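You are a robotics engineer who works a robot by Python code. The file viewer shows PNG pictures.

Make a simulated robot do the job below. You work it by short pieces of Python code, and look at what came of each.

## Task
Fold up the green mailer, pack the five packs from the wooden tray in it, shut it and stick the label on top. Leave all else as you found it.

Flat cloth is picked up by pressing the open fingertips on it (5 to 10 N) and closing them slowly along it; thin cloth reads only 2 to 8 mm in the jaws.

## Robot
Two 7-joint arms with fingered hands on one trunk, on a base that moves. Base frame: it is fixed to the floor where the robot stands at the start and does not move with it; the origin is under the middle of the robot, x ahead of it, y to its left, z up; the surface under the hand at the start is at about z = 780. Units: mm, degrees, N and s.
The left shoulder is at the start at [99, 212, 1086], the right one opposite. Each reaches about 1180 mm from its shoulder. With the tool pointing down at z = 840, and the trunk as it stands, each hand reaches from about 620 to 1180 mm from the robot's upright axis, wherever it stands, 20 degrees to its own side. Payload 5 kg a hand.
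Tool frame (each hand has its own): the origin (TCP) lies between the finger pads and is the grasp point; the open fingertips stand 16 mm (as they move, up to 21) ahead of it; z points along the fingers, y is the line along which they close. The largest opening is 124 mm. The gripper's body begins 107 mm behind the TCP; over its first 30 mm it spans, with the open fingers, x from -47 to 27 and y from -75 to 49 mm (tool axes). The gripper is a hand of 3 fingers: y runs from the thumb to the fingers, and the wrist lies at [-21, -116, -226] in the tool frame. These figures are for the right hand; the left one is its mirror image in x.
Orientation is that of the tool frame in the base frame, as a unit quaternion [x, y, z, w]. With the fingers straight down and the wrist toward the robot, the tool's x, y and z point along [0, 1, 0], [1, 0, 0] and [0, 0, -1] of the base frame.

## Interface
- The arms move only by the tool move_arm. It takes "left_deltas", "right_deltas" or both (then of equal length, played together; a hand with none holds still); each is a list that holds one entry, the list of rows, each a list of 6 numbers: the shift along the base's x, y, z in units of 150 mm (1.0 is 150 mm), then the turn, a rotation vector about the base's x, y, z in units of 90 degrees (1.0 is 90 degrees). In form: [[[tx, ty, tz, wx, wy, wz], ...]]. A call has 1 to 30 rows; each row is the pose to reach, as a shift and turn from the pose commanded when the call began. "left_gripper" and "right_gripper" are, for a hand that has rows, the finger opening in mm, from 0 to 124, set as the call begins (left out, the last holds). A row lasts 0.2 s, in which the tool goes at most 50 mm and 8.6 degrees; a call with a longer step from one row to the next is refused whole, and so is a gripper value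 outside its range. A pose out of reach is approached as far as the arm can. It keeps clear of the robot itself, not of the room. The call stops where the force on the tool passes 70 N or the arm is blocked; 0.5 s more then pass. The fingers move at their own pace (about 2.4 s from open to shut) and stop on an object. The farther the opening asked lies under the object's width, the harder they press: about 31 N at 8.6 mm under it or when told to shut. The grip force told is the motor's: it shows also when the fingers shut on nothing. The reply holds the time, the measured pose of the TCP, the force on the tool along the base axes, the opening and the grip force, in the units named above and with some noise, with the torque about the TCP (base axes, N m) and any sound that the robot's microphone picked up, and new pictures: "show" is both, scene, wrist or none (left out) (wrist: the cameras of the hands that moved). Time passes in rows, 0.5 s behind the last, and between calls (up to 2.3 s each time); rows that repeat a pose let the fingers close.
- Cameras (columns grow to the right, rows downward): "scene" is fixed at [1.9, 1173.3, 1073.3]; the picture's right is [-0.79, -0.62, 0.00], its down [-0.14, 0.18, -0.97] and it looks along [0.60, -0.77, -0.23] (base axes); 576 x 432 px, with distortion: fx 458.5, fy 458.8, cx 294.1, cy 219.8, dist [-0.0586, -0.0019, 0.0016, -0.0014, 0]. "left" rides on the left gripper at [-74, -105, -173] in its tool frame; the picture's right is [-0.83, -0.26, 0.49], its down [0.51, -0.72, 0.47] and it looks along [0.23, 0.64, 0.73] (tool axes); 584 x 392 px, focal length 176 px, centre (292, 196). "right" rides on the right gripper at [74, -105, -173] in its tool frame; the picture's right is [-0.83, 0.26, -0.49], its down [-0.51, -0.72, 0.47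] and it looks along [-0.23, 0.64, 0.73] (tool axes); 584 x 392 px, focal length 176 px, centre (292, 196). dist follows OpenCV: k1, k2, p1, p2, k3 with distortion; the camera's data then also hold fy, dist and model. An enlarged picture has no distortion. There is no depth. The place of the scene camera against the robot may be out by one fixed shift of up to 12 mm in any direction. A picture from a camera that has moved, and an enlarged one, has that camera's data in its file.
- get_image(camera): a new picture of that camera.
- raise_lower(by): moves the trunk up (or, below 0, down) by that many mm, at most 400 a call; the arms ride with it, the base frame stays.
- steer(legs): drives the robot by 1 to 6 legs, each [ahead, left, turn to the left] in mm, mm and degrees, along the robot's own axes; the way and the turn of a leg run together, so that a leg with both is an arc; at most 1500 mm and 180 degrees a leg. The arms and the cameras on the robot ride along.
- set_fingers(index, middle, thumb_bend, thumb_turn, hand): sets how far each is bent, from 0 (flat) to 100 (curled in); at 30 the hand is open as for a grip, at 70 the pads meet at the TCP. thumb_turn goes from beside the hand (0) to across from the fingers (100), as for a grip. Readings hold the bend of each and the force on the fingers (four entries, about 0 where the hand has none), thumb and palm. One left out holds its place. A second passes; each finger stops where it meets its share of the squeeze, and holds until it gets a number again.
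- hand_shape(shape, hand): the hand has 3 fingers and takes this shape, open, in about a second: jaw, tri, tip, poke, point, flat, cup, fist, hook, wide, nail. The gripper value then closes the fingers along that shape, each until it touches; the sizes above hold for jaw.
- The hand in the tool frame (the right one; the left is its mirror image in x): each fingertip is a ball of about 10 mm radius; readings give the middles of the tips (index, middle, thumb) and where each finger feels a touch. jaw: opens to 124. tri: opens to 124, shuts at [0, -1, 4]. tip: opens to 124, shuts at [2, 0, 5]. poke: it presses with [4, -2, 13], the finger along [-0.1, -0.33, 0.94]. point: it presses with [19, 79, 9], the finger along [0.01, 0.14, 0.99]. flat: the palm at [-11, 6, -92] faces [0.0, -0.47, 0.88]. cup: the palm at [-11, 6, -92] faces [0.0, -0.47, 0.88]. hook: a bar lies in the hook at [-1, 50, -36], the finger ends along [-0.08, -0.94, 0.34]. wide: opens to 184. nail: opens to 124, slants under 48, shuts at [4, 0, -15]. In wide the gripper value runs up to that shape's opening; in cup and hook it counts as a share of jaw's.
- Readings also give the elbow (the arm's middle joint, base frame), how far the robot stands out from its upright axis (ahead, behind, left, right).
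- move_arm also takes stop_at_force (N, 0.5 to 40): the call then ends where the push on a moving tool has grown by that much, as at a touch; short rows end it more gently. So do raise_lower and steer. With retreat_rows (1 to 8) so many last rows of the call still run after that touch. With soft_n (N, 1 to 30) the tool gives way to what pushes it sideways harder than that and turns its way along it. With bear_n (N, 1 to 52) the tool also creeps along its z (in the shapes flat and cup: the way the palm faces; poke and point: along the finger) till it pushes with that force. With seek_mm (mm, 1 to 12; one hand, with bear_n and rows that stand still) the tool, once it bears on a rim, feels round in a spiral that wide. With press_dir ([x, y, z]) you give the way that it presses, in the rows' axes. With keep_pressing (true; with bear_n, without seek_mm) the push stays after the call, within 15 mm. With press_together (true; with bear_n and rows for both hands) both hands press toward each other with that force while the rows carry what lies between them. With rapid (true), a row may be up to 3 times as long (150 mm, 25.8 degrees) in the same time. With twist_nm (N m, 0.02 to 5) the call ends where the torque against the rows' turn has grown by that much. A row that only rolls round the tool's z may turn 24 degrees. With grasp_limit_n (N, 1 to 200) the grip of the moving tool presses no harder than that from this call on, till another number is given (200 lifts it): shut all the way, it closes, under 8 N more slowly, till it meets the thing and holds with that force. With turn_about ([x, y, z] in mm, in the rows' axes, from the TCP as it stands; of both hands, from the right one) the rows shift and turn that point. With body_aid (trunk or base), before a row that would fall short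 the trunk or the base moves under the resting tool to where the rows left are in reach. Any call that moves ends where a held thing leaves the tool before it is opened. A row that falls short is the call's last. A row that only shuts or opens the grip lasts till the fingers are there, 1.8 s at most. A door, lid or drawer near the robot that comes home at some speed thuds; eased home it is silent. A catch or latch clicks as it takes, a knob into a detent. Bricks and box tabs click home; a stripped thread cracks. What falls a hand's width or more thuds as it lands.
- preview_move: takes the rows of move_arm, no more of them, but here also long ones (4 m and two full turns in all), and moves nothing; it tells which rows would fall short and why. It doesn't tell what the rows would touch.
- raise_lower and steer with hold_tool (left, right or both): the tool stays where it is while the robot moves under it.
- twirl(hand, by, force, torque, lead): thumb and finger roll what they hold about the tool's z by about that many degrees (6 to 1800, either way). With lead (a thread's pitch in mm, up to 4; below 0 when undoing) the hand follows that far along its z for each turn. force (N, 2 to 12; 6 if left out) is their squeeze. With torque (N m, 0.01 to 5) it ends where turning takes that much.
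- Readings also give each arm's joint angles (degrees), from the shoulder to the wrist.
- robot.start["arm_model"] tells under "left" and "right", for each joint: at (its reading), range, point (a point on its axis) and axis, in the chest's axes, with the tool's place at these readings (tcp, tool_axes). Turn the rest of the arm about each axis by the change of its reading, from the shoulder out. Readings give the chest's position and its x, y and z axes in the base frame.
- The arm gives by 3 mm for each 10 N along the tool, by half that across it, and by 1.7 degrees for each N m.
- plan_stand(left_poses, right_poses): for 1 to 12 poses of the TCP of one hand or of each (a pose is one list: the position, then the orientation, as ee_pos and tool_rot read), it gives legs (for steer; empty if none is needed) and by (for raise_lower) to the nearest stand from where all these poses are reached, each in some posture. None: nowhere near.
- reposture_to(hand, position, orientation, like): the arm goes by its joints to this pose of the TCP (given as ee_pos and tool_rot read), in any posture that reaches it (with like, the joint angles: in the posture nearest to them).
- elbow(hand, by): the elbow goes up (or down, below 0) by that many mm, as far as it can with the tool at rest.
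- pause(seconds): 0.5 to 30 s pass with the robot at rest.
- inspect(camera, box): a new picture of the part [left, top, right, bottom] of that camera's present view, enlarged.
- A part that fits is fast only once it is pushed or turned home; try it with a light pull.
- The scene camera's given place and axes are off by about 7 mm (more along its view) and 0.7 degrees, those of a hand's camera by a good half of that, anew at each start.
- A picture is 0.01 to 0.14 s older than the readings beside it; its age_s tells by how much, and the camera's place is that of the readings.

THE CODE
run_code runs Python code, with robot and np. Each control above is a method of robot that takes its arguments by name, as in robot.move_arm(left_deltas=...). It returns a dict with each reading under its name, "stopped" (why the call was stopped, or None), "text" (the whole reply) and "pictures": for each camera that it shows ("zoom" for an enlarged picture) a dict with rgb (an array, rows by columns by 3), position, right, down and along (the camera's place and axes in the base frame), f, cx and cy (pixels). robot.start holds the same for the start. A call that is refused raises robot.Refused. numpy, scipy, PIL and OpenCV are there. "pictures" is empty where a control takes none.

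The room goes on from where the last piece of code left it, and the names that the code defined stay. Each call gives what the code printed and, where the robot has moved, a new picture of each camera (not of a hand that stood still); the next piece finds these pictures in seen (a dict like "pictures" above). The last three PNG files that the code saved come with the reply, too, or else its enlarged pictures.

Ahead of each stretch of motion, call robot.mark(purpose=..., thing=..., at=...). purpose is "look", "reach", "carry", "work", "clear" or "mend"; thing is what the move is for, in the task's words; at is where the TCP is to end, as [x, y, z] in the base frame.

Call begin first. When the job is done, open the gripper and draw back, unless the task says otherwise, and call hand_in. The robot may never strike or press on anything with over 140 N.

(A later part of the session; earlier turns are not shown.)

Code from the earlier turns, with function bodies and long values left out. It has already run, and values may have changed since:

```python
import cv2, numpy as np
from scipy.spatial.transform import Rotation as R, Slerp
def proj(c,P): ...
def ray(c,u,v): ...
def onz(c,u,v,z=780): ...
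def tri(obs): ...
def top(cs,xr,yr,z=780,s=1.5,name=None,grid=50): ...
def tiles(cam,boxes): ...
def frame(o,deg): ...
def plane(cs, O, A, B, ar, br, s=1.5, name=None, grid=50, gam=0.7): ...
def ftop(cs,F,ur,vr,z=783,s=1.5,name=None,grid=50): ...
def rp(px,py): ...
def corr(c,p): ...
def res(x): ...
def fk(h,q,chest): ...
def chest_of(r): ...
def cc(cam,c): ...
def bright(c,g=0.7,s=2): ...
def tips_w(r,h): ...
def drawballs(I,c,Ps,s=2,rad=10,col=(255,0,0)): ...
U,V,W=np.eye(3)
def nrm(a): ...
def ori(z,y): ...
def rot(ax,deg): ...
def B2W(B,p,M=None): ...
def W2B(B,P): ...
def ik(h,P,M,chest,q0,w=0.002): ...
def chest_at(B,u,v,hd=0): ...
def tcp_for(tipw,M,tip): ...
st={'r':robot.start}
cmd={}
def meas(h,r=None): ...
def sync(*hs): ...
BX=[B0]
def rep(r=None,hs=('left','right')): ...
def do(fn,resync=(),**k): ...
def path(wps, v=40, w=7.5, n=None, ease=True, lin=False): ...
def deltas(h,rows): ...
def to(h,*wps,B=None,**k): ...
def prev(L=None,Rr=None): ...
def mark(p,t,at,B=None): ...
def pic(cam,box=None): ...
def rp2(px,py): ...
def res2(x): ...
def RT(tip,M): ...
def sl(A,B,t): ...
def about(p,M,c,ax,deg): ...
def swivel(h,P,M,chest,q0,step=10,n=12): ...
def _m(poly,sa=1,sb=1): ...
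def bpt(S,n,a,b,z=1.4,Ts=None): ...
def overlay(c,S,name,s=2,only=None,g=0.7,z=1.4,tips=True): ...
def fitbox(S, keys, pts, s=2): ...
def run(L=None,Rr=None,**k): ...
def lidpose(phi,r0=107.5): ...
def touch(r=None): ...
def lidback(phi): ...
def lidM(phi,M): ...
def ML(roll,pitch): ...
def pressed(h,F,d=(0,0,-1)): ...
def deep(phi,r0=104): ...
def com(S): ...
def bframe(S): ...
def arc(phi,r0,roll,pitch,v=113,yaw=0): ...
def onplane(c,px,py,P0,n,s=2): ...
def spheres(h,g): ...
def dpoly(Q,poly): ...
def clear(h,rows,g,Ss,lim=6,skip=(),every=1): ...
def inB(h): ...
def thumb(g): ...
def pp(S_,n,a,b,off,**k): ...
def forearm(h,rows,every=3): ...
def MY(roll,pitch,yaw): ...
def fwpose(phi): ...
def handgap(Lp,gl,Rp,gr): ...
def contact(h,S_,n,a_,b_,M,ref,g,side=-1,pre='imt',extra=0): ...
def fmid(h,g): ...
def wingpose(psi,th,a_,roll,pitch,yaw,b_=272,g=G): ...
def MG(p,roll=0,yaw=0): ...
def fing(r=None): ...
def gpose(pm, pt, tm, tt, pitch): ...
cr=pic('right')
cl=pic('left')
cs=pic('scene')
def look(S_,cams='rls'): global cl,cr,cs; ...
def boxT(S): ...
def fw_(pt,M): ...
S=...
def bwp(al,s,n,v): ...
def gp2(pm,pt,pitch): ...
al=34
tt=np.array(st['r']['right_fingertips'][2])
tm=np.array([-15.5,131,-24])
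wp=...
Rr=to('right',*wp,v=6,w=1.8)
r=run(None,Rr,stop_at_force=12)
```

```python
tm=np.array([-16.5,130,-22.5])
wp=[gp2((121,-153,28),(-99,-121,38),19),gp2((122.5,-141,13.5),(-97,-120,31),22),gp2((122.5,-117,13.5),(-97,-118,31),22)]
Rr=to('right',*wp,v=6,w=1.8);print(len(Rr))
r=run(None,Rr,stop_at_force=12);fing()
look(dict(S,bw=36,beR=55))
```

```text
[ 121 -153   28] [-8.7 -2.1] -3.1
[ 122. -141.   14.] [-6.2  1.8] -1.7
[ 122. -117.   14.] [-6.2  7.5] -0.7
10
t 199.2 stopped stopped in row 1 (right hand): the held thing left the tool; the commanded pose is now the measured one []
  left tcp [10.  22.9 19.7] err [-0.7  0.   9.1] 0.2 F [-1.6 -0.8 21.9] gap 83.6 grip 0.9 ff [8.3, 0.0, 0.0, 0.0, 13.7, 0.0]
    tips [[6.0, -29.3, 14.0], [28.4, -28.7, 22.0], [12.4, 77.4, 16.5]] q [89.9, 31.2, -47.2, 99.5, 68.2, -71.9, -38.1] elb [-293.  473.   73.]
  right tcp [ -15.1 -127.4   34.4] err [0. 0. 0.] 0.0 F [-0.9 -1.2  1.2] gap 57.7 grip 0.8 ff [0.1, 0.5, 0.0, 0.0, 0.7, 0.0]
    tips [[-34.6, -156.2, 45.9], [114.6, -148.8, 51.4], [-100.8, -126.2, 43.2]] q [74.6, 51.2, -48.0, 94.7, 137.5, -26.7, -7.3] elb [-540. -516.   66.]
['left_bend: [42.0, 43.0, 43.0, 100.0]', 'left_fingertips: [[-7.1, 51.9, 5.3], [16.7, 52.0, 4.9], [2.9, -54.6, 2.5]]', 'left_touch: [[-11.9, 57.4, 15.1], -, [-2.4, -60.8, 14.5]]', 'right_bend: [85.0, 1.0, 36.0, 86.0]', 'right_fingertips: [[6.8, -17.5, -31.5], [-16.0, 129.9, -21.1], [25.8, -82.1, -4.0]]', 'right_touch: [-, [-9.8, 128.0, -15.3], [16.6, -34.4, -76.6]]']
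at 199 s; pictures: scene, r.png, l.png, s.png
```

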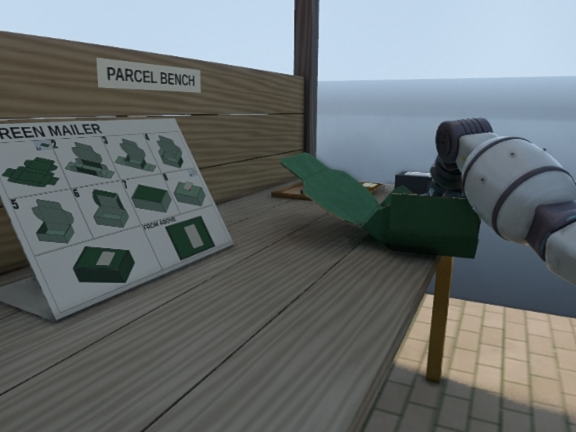

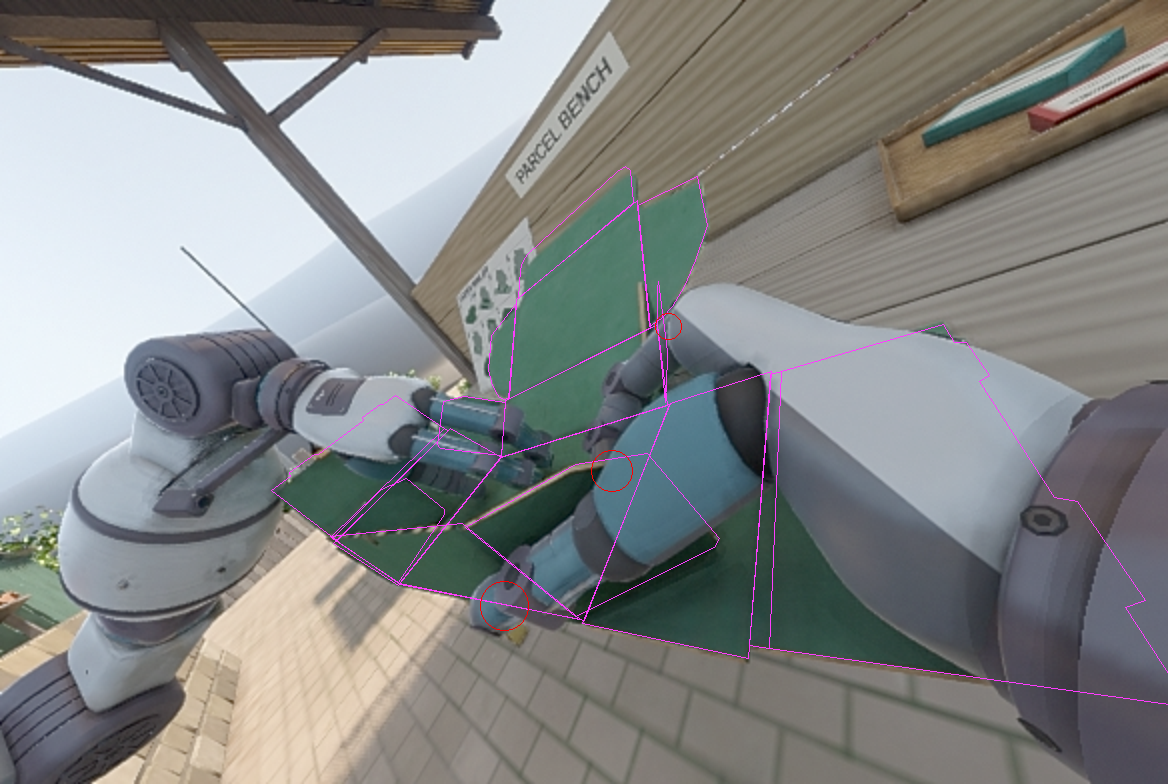

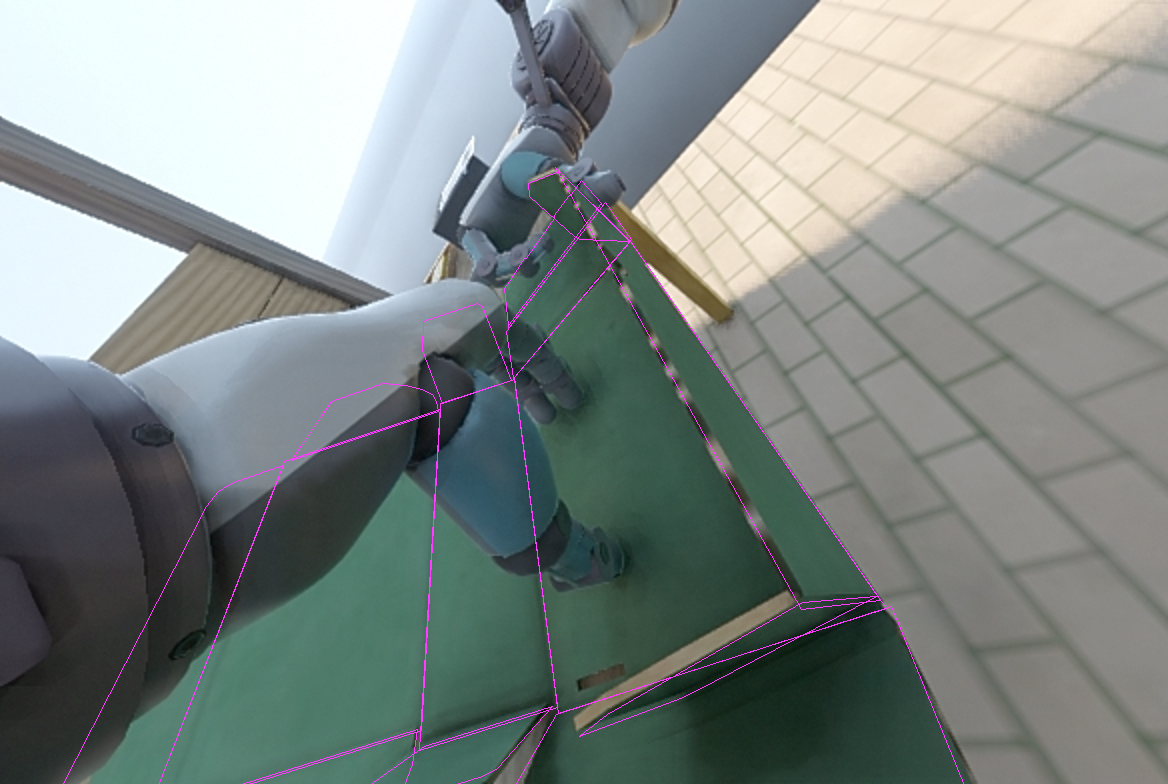

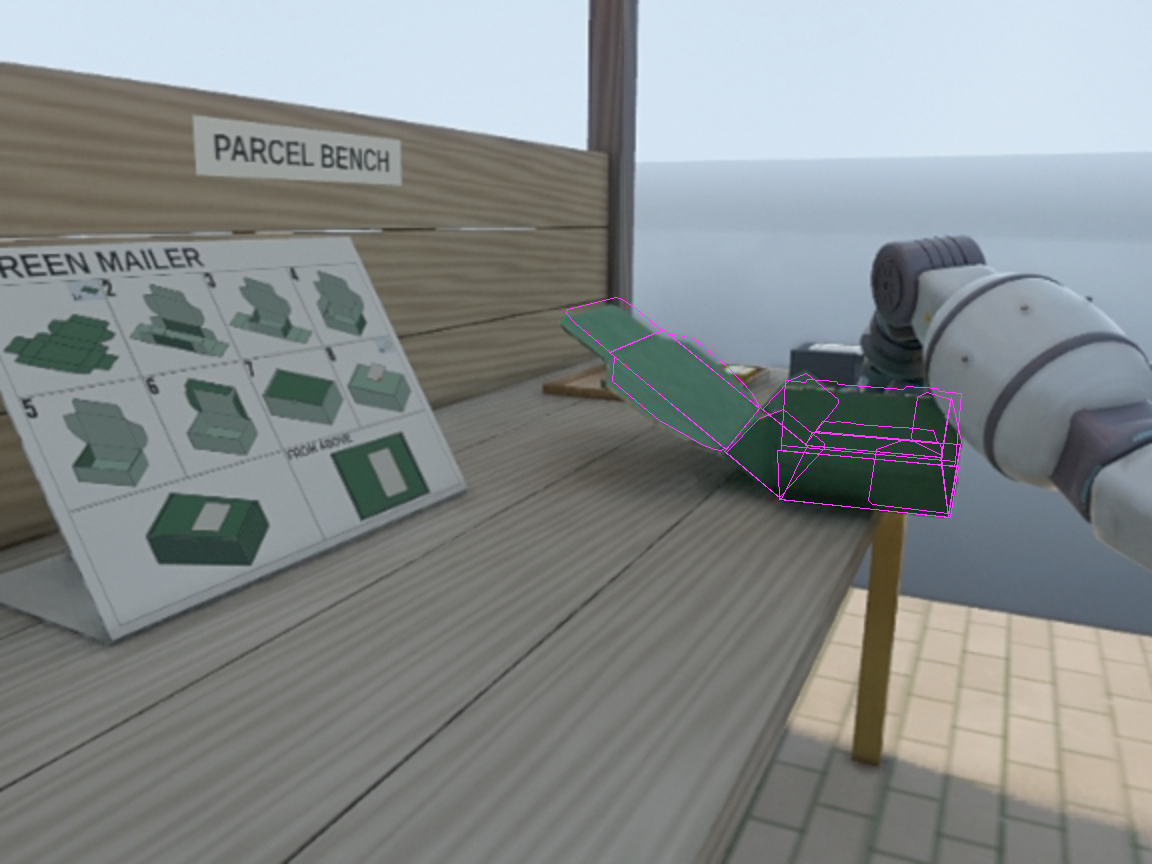

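```python
def go(h,wps,tries=4,first=None,**k):
    # follow waypoints; resume after the false 'left the tool' stop (nothing is carried while folding)
    pk={x:k.pop(x) for x in ('v','w') if x in k}
    rows=to(h,*wps,**pk)
    if first is not None: rows=[B2W(BX[0],*first)]+path([B2W(BX[0],*first)]+[B2W(BX[0],*x) for x in wps],ease=False,**pk)
    for t in range(tries):
        r=run(*((rows,None) if h=='left' else (None,rows)),quiet=True,**k)
        if not r['stopped'] or 'left the tool' not in r['stopped']: break
        print('  resume after:',r['stopped'][:40])
        k.pop('lg',None);k.pop('rg',None)
        p,M=cmd[h];d=[np.linalg.norm(p-a)+2*np.degrees(R.from_matrix(M@b.T).magnitude()) for a,b in rows]
        rows=rows[min(int(np.argmin(d))+1,len(rows)-1):]
    rep(r);return r
r=go('right',wp,first=gp2((117,-159,45),(-100,-123,42),17),v=6,w=1.8);fing()
look(dict(S,bw=36,beR=55))
```

```text
[ 117 -159   45] [-12.4  -4.4] -0.5
  resume after: stopped in row 3 (right hand): the held 
t 202.4 stopped None []
  left tcp [10.  22.7 19.6] err [-0.7 -0.1  9. ] 0.3 F [-1.8 -0.4 21.8] gap 83.6 grip 0.3 ff [8.3, 0.1, 0.0, 0.0, 13.3, 0.1]
    tips [[6.3, -29.2, 15.1], [28.5, -28.9, 22.0], [13.0, 78.4, 15.9]] q [89.8, 31.2, -47.2, 99.5, 68.2, -71.8, -38.1] elb [-293.  473.   73.]
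  right tcp [ -10.2 -115.1    7. ] err [ 0.  -2.5 -0.3] 0.3 F [-1.7 -4.5  0.8] gap 58.9 grip 2.2 ff [0.0, 1.2, 0.1, 0.1, 3.5, 0.1]
    tips [[-24.5, -144.7, 23.3], [121.4, -119.3, 11.4], [-95.6, -124.0, 22.4]] q [82.6, 49.7, -55.8, 89.1, 132.4, -35.9, -1.6] elb [-503. -514.   91.]
['left_bend: [43.0, 43.0, 43.0, 100.0]', 'left_fingertips: [[-6.5, 51.7, 4.4], [16.7, 52.0, 4.9], [3.3, -55.7, 3.0]]', 'left_touch: [[-11.6, 57.2, 14.6], -, [-2.2, -61.4, 14.2]]', 'right_bend: [85.0, 1.0, 35.0, 87.0]', 'right_fingertips: [[6.8, -17.5, -31.5], [-17.2, 128.8, -21.7], [24.0, -83.8, -3.4]]', 'right_touch: [-, [-9.5, 117.6, -30.0], [23.0, -73.3, -7.0]]']
at 203 s; pictures: scene, right, r.png, l.png, s.png
```

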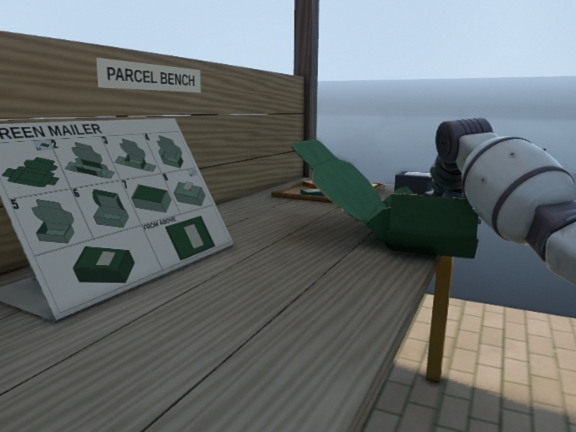

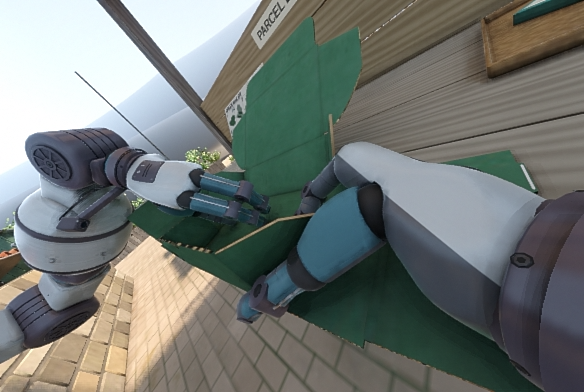

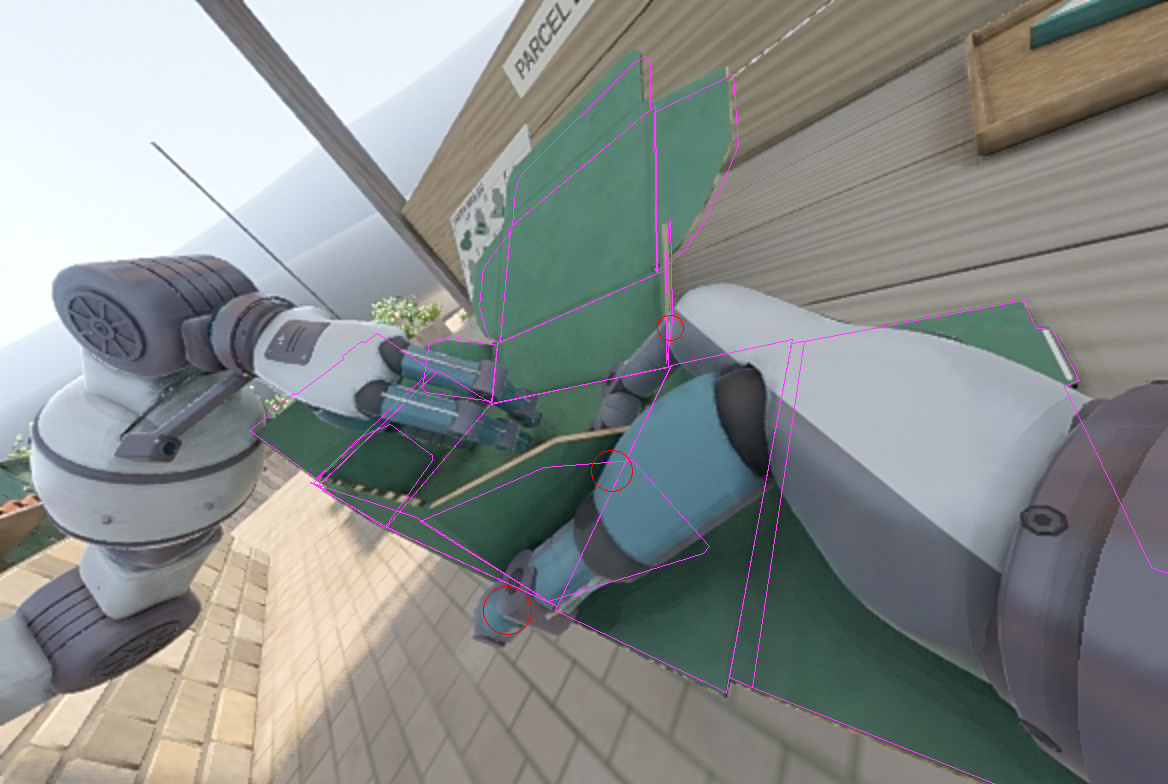

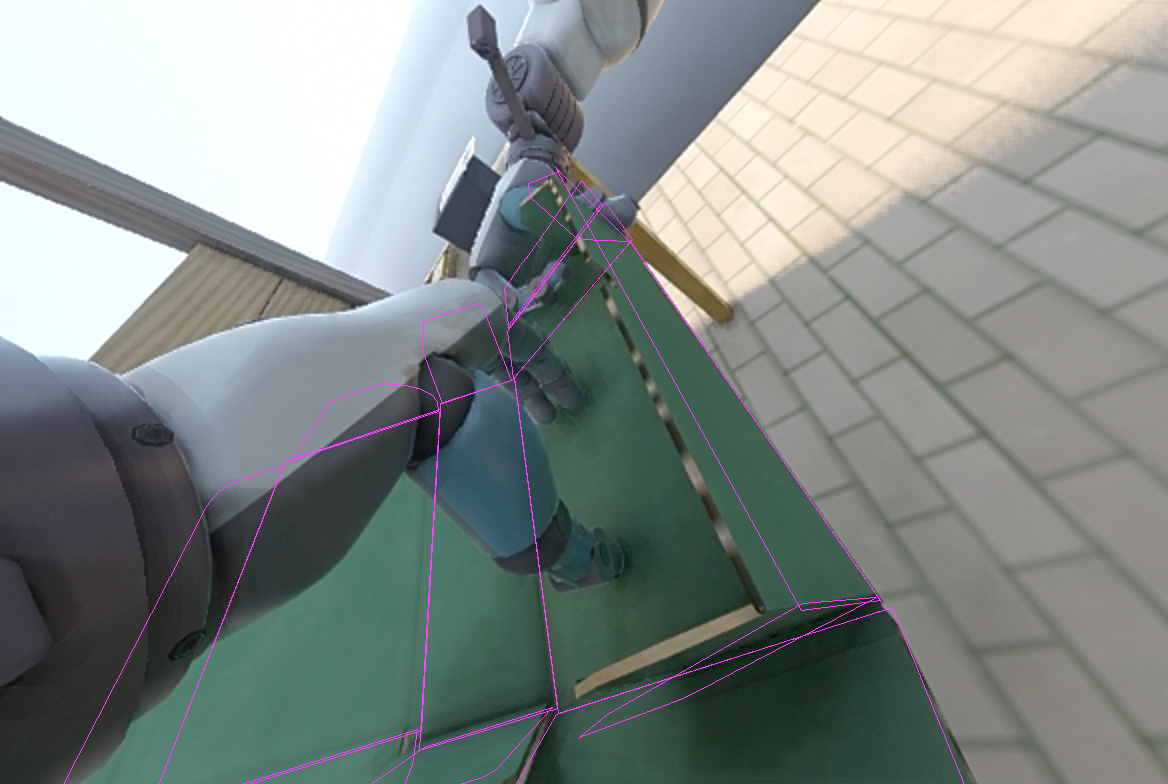

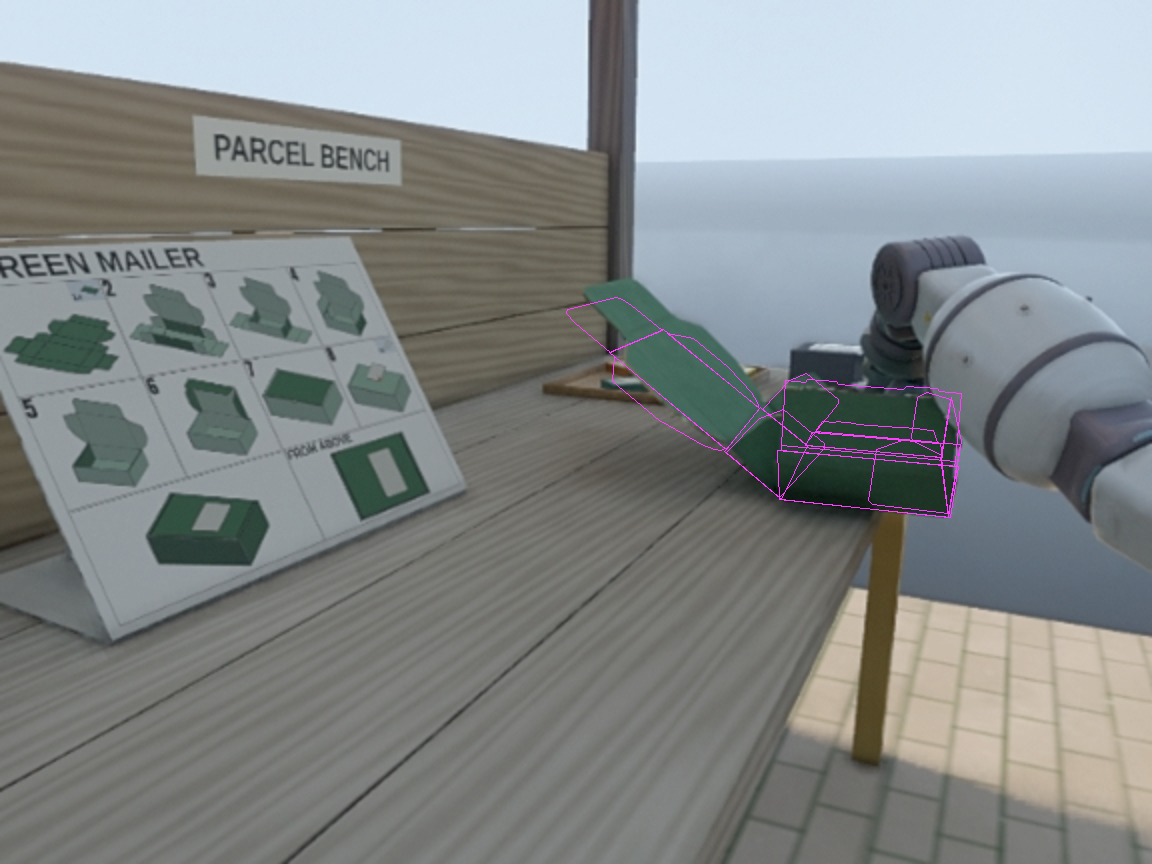

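```python
tm,tt=[np.array(x) for x in st['r']['right_fingertips'][1:]]
wp=[gp2((120.5,-116,28),(-97,-119,34),20),gp2((119.5,-117,48),(-97,-118,44),17)]
mark('work','back wall of the green mailer',wp[-1][0])
r=go('right',wp,v=5,w=1.5,stop_at_force=12);fing()
look(dict(S,bw=66,beR=55,fw=90))
```

```text
[ 120. -116.   28.] [-7.5  6.5] -0.3
[ 120. -117.   48.] [-10.6   5. ] 0.8
t 204.5 stopped None []
  left tcp [10.3 22.7 19.5] err [-0.3 -0.1  8.9] 0.2 F [ 0.5  0.6 22.1] gap 83.7 grip 0.2 ff [9.0, 0.0, 0.1, 0.0, 13.2, 0.0]
    tips [[6.7, -29.2, 14.9], [28.8, -28.9, 21.8], [13.3, 78.4, 16.0]] q [89.8, 31.2, -47.2, 99.5, 68.1, -71.8, -38.0] elb [-296.  470.   74.]
  right tcp [ -10.1 -110.3   32.1] err [ 1.3 -0.7 -3.1] 0.6 F [-2.2 -4.5 -3.8] gap 58.4 grip 2.8 ff [0.0, 2.3, 0.0, 0.0, 3.0, 0.0]
    tips [[-26.1, -140.7, 44.7], [121.3, -118.6, 45.8], [-96.1, -118.6, 40.0]] q [78.7, 49.0, -50.6, 90.7, 136.9, -33.8, -6.2] elb [-515. -506.   71.]
['left_bend: [43.0, 43.0, 43.0, 100.0]', 'left_fingertips: [[-6.5, 51.7, 4.4], [16.7, 52.0, 4.9], [3.3, -55.7, 3.0]]', 'left_touch: [[-11.7, 57.6, 14.9], -, [-2.1, -62.1, 14.5]]', 'right_bend: [85.0, 0.0, 19.0, 87.0]', 'right_fingertips: [[6.8, -17.5, -31.5], [-15.8, 129.6, -21.9], [22.5, -83.7, -3.7]]', 'right_touch: [-, [-10.4, 111.3, -30.2], [18.2, -70.9, -12.5]]']
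at 204 s; pictures: scene, right, r.png, l.png, s.png
```

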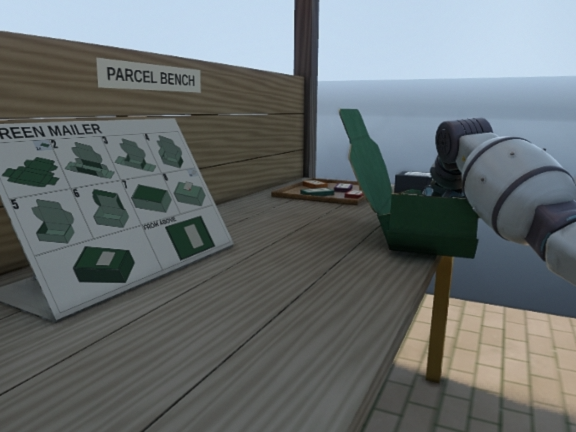

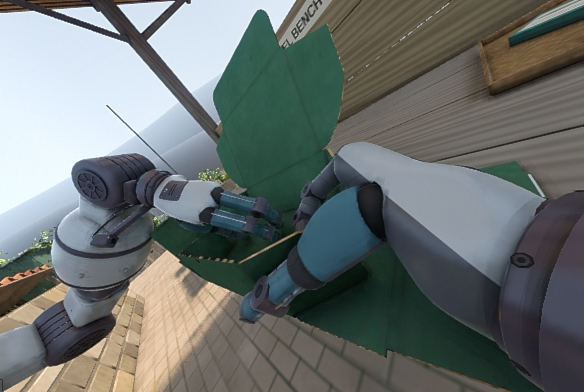

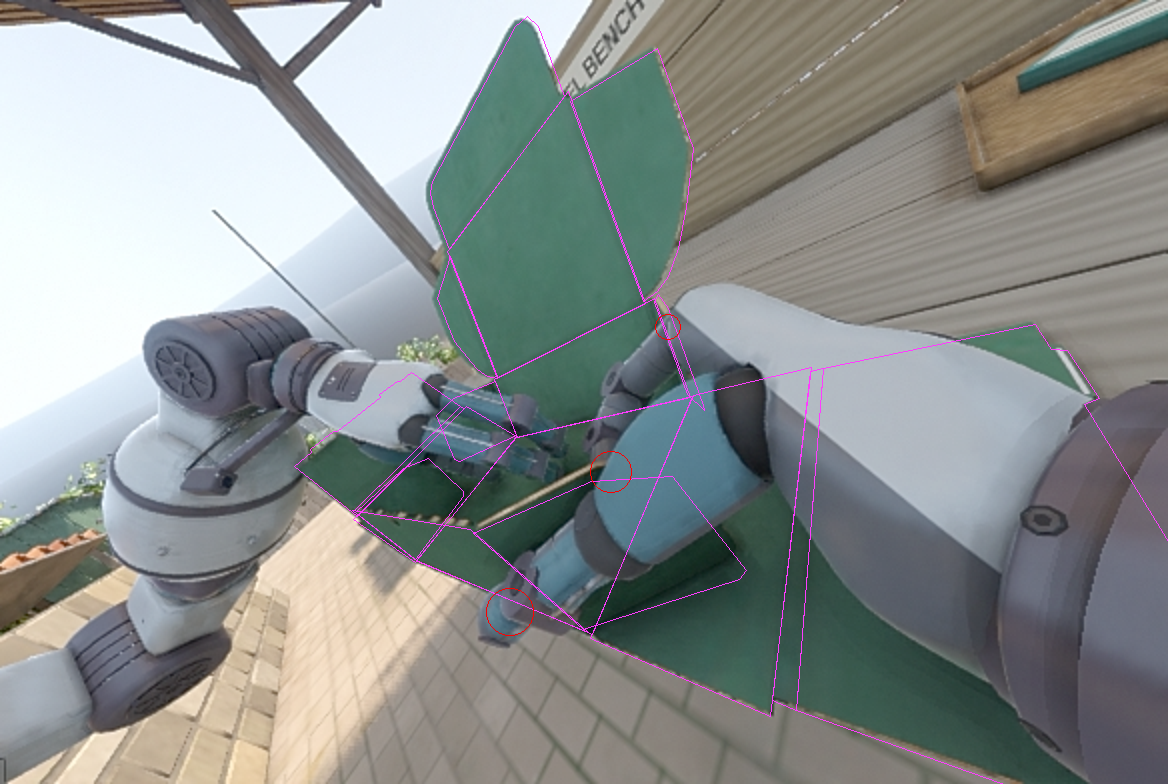

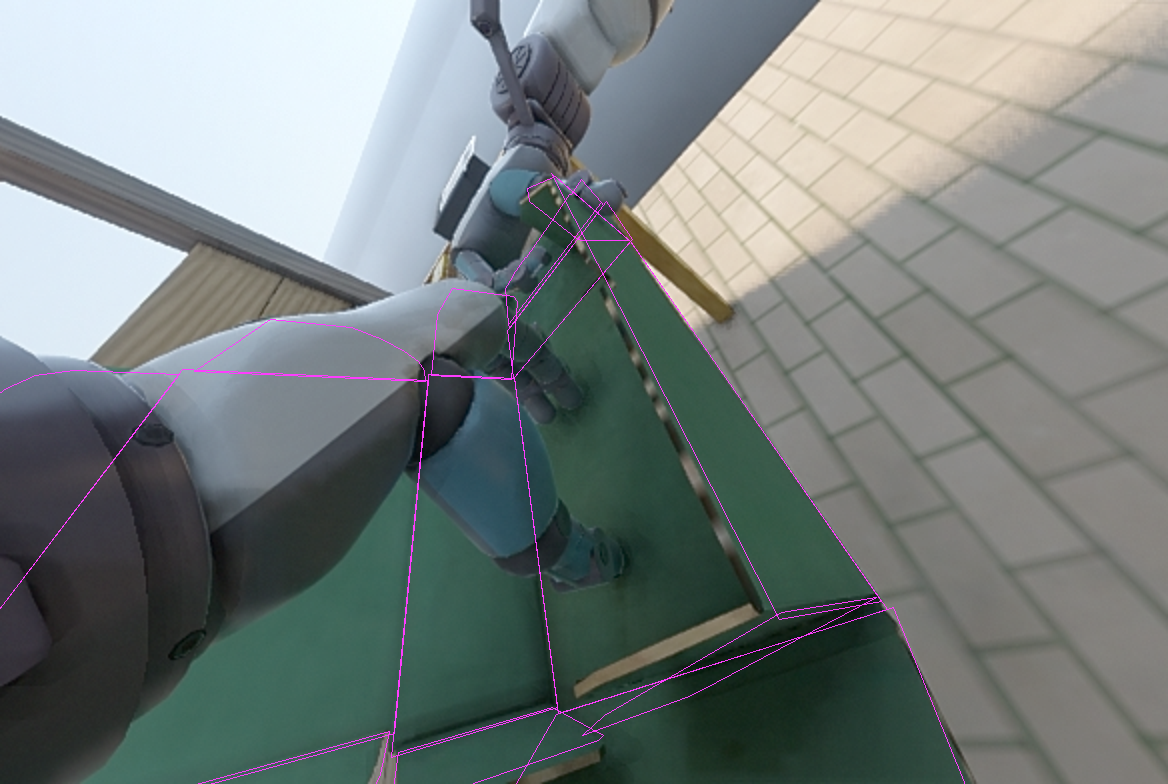

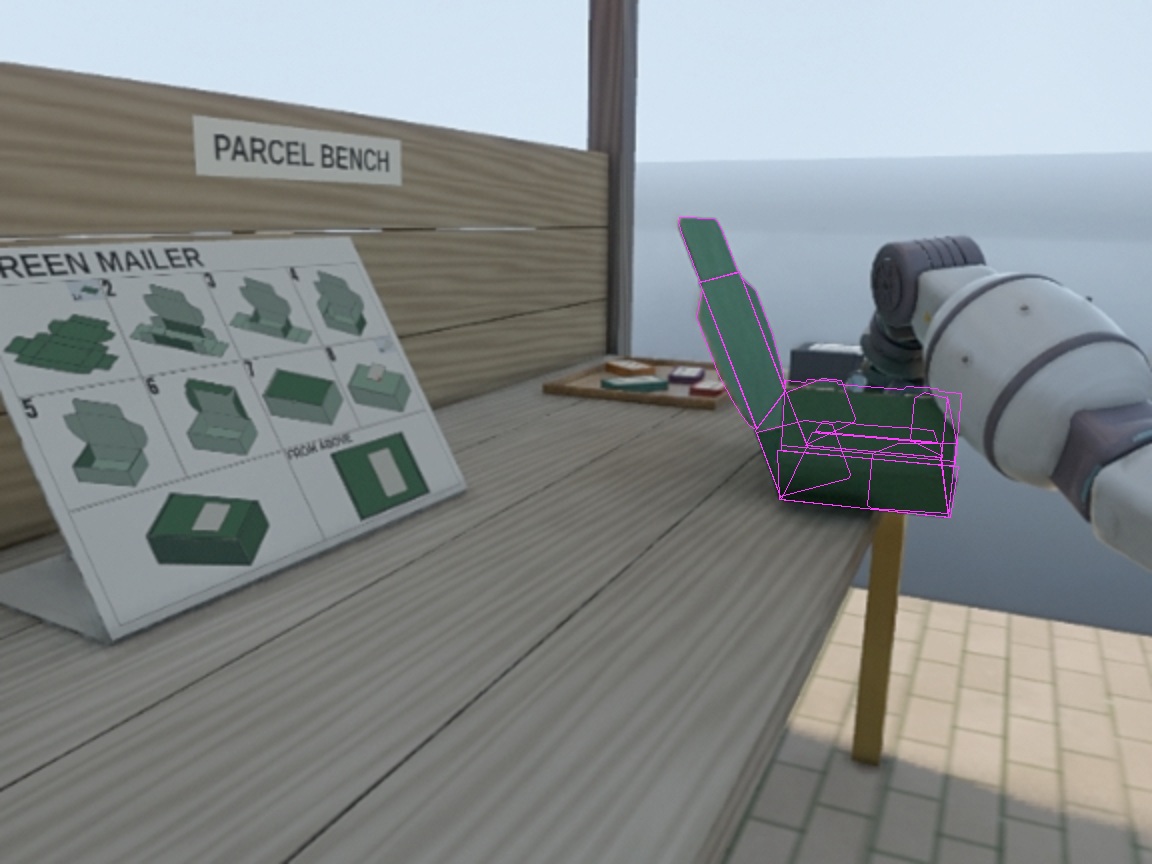

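```python
r=do(robot.set_fingers,middle=13,hand='right');rep(r,('right',));fing()
r=do(robot.pause,seconds=0.8);rep(r,('right',));fing()
look(dict(S,bw=90,beR=50,fw=92,feR=33))
```

```text
t 205.3 stopped None []
  right tcp [ -10.6 -110.6   34.2] err [ 0.8 -1.  -1. ] 0.7 F [-2.  -5.1 -0.5] gap 58.3 grip 2.8 ff [0.0, 2.7, 0.0, 0.1, 3.5, 0.1]
    tips [[-26.9, -141.0, 46.6], [116.4, -117.2, 45.7], [-96.7, -118.7, 41.4]] q [78.6, 48.9, -50.3, 90.8, 136.9, -33.7, -6.5] elb [-515. -505.   70.]
['left_bend: [43.0, 43.0, 43.0, 100.0]', 'left_fingertips: [[-6.5, 51.7, 4.4], [16.7, 52.0, 4.9], [3.3, -55.7, 3.0]]', 'left_touch: [[-11.7, 56.5, 15.2], -, [-2.0, -62.1, 13.4]]', 'right_bend: [85.0, 3.0, 35.0, 88.0]', 'right_fingertips: [[6.8, -17.5, -31.5], [-17.4, 125.1, -18.6], [22.5, -83.7, -3.7]]', 'right_touch: [-, [-10.9, 109.4, -27.7], [19.1, -72.3, -11.9]]']
t 206.1 stopped None []
  right tcp [ -11.  -110.7   34.3] err [ 0.4 -1.1 -0.9] 0.6 F [-3.6 -5.  -0.9] gap 57.1 grip 3.7 ff [0.2, 3.4, 0.0, 0.1, 4.9, 0.0]
    tips [[-27.1, -141.1, 46.9], [118.6, -117.9, 47.1], [-96.3, -118.5, 41.5]] q [78.7, 49.1, -50.5, 90.9, 136.9, -33.5, -6.2] elb [-510. -505.   72.]
['left_bend: [43.0, 43.0, 43.0, 100.0]', 'left_fingertips: [[-6.5, 51.7, 4.4], [16.7, 52.0, 4.9], [3.3, -55.7, 3.0]]', 'left_touch: [[-12.0, 57.0, 14.6], -, [-2.1, -62.2, 13.8]]', 'right_bend: [85.0, 1.0, 35.0, 92.0]', 'right_fingertips: [[6.8, -17.5, -31.5], [-16.1, 127.8, -20.3], [21.9, -83.1, -3.2]]', 'right_touch: [-, [-11.7, 110.8, -28.4], [18.9, -71.1, -11.3]]']
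at 206 s; pictures: scene, r.png, l.png, s.png
```

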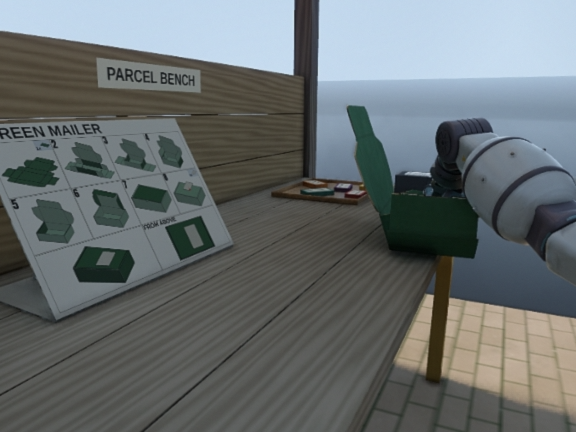

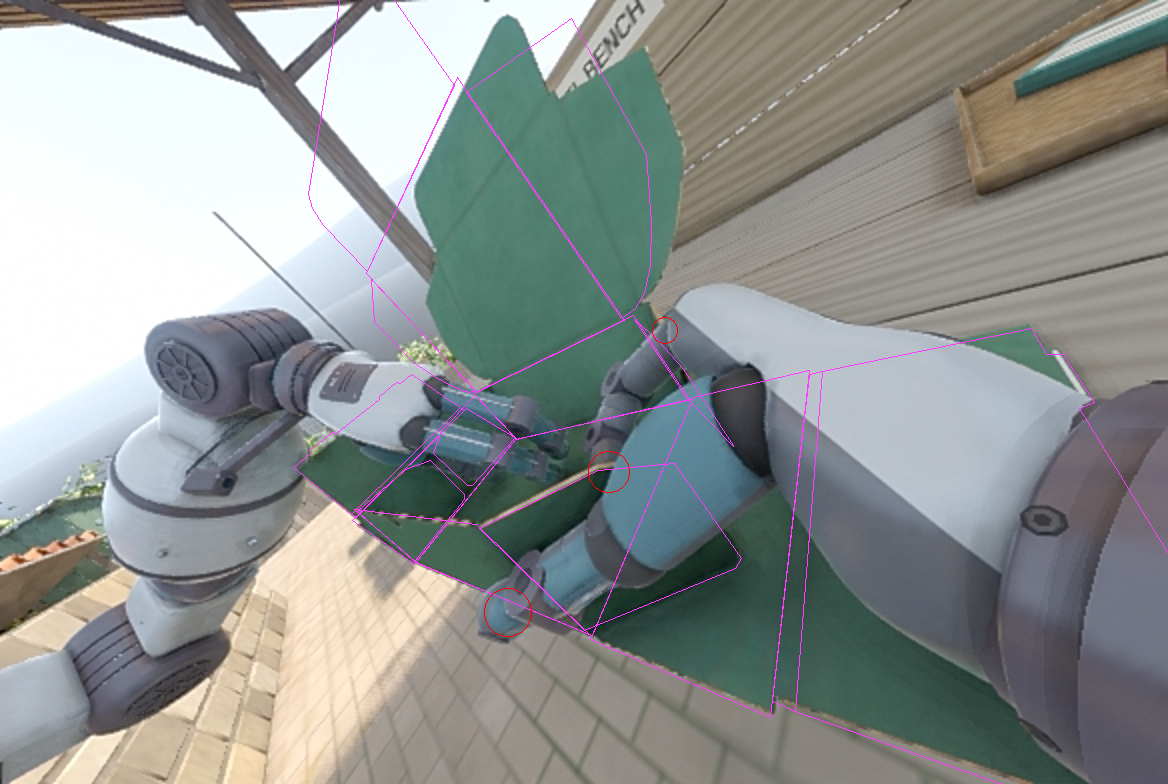

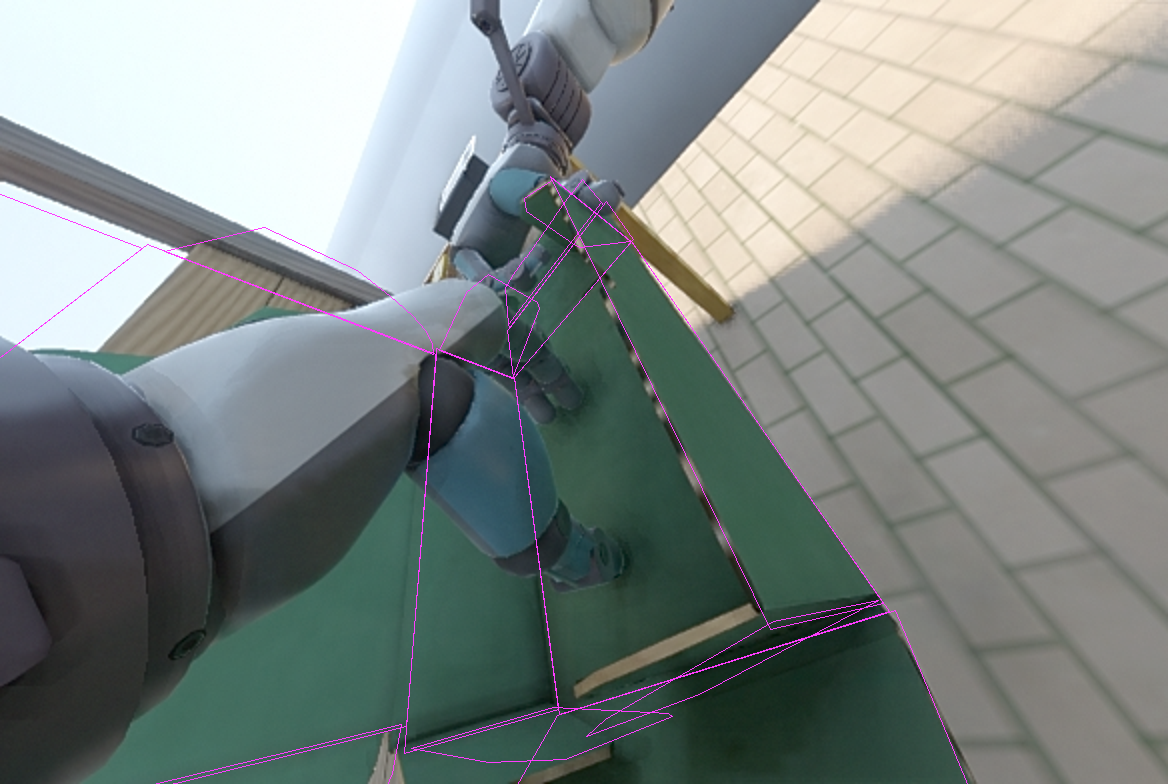

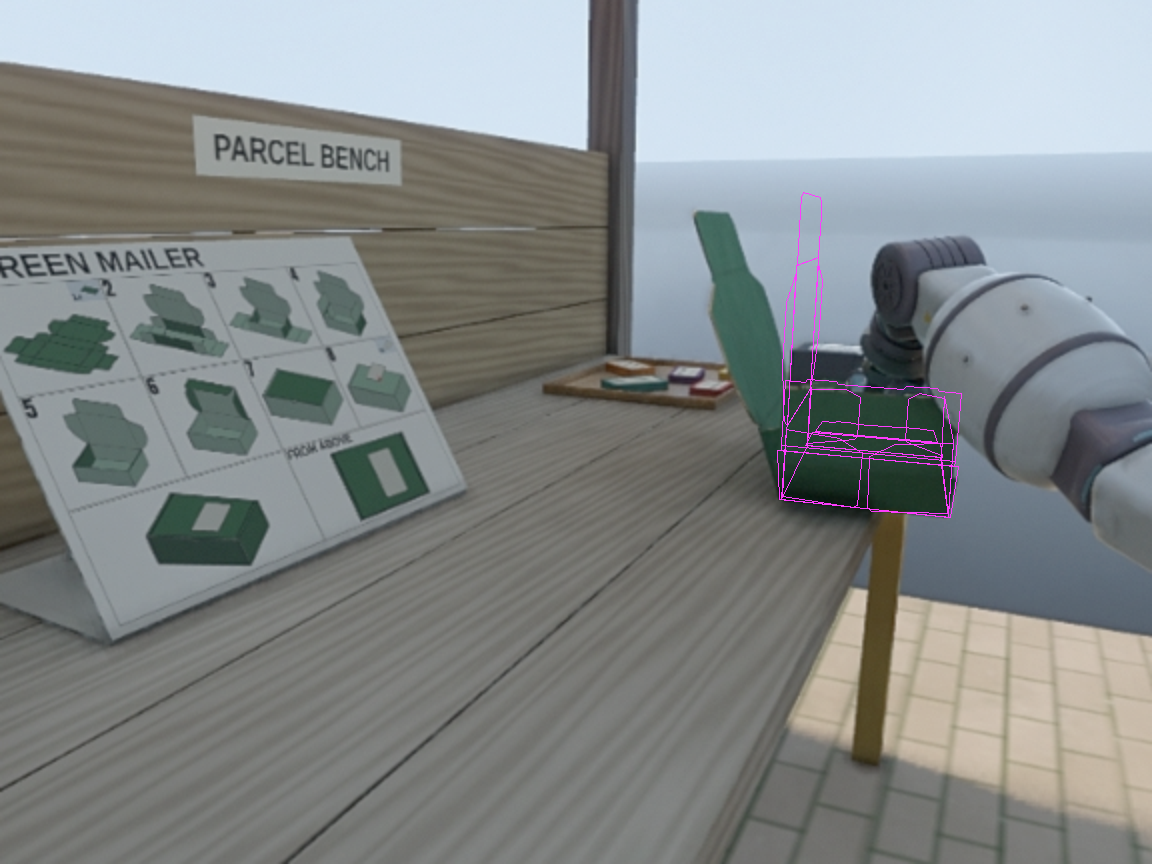

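```python
pR,MR=inB('right')
p2,M2=about(pR,MR,(-96,-118,41),W,-0.9)
r=run(None,to('right',(p2+[-3,0,0],M2),n=2),grasp_limit_n=32,quiet=True);rep(r,('right',))
r=do(robot.set_fingers,middle=13,hand='right');rep(r,('right',));fing()
look(dict(S,bw=85,beR=50,fw=92,feR=33))
```

```text
t 206.9 stopped None []
  right tcp [ -13.  -113.7   34.8] err [ 1.3 -2.8 -0.4] 0.1 F [ 0.1 -3.2  0.2] gap 56.0 grip 2.1 ff [0.0, 2.2, 0.1, 0.0, 1.5, 0.0]
    tips [[-29.4, -144.0, 47.3], [115.9, -119.9, 47.7], [-96.7, -119.7, 42.4]] q [78.2, 49.5, -50.2, 91.6, 136.8, -33.0, -6.3] elb [-516. -507.   74.]
t 207.8 stopped None []
  right tcp [ -12.9 -114.3   35.2] err [ 1.4 -3.3  0. ] 0.4 F [-0.6 -3.1  1.1] gap 55.1 grip 2.6 ff [0.1, 3.6, 0.0, 0.0, 2.9, 0.0]
    tips [[-29.5, -144.5, 47.6], [109.4, -117.1, 46.8], [-95.8, -119.5, 42.2]] q [78.0, 49.5, -50.1, 91.7, 136.8, -32.7, -6.4] elb [-519. -508.   70.]
['left_bend: [43.0, 43.0, 43.0, 100.0]', 'left_fingertips: [[-6.5, 51.7, 4.4], [16.7, 52.0, 4.9], [3.3, -55.7, 3.0]]', 'left_touch: [[-12.5, 56.9, 14.4], -, [-2.1, -61.5, 14.0]]', 'right_bend: [85.0, 6.0, 37.0, 92.0]', 'right_fingertips: [[6.8, -17.5, -31.5], [-15.3, 121.1, -13.6], [22.3, -80.3, -2.0]]', 'right_touch: [-, [-11.6, 105.8, -24.4], [17.8, -68.9, -11.3]]']
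at 208 s; pictures: scene, r.png, l.png, s.png
```

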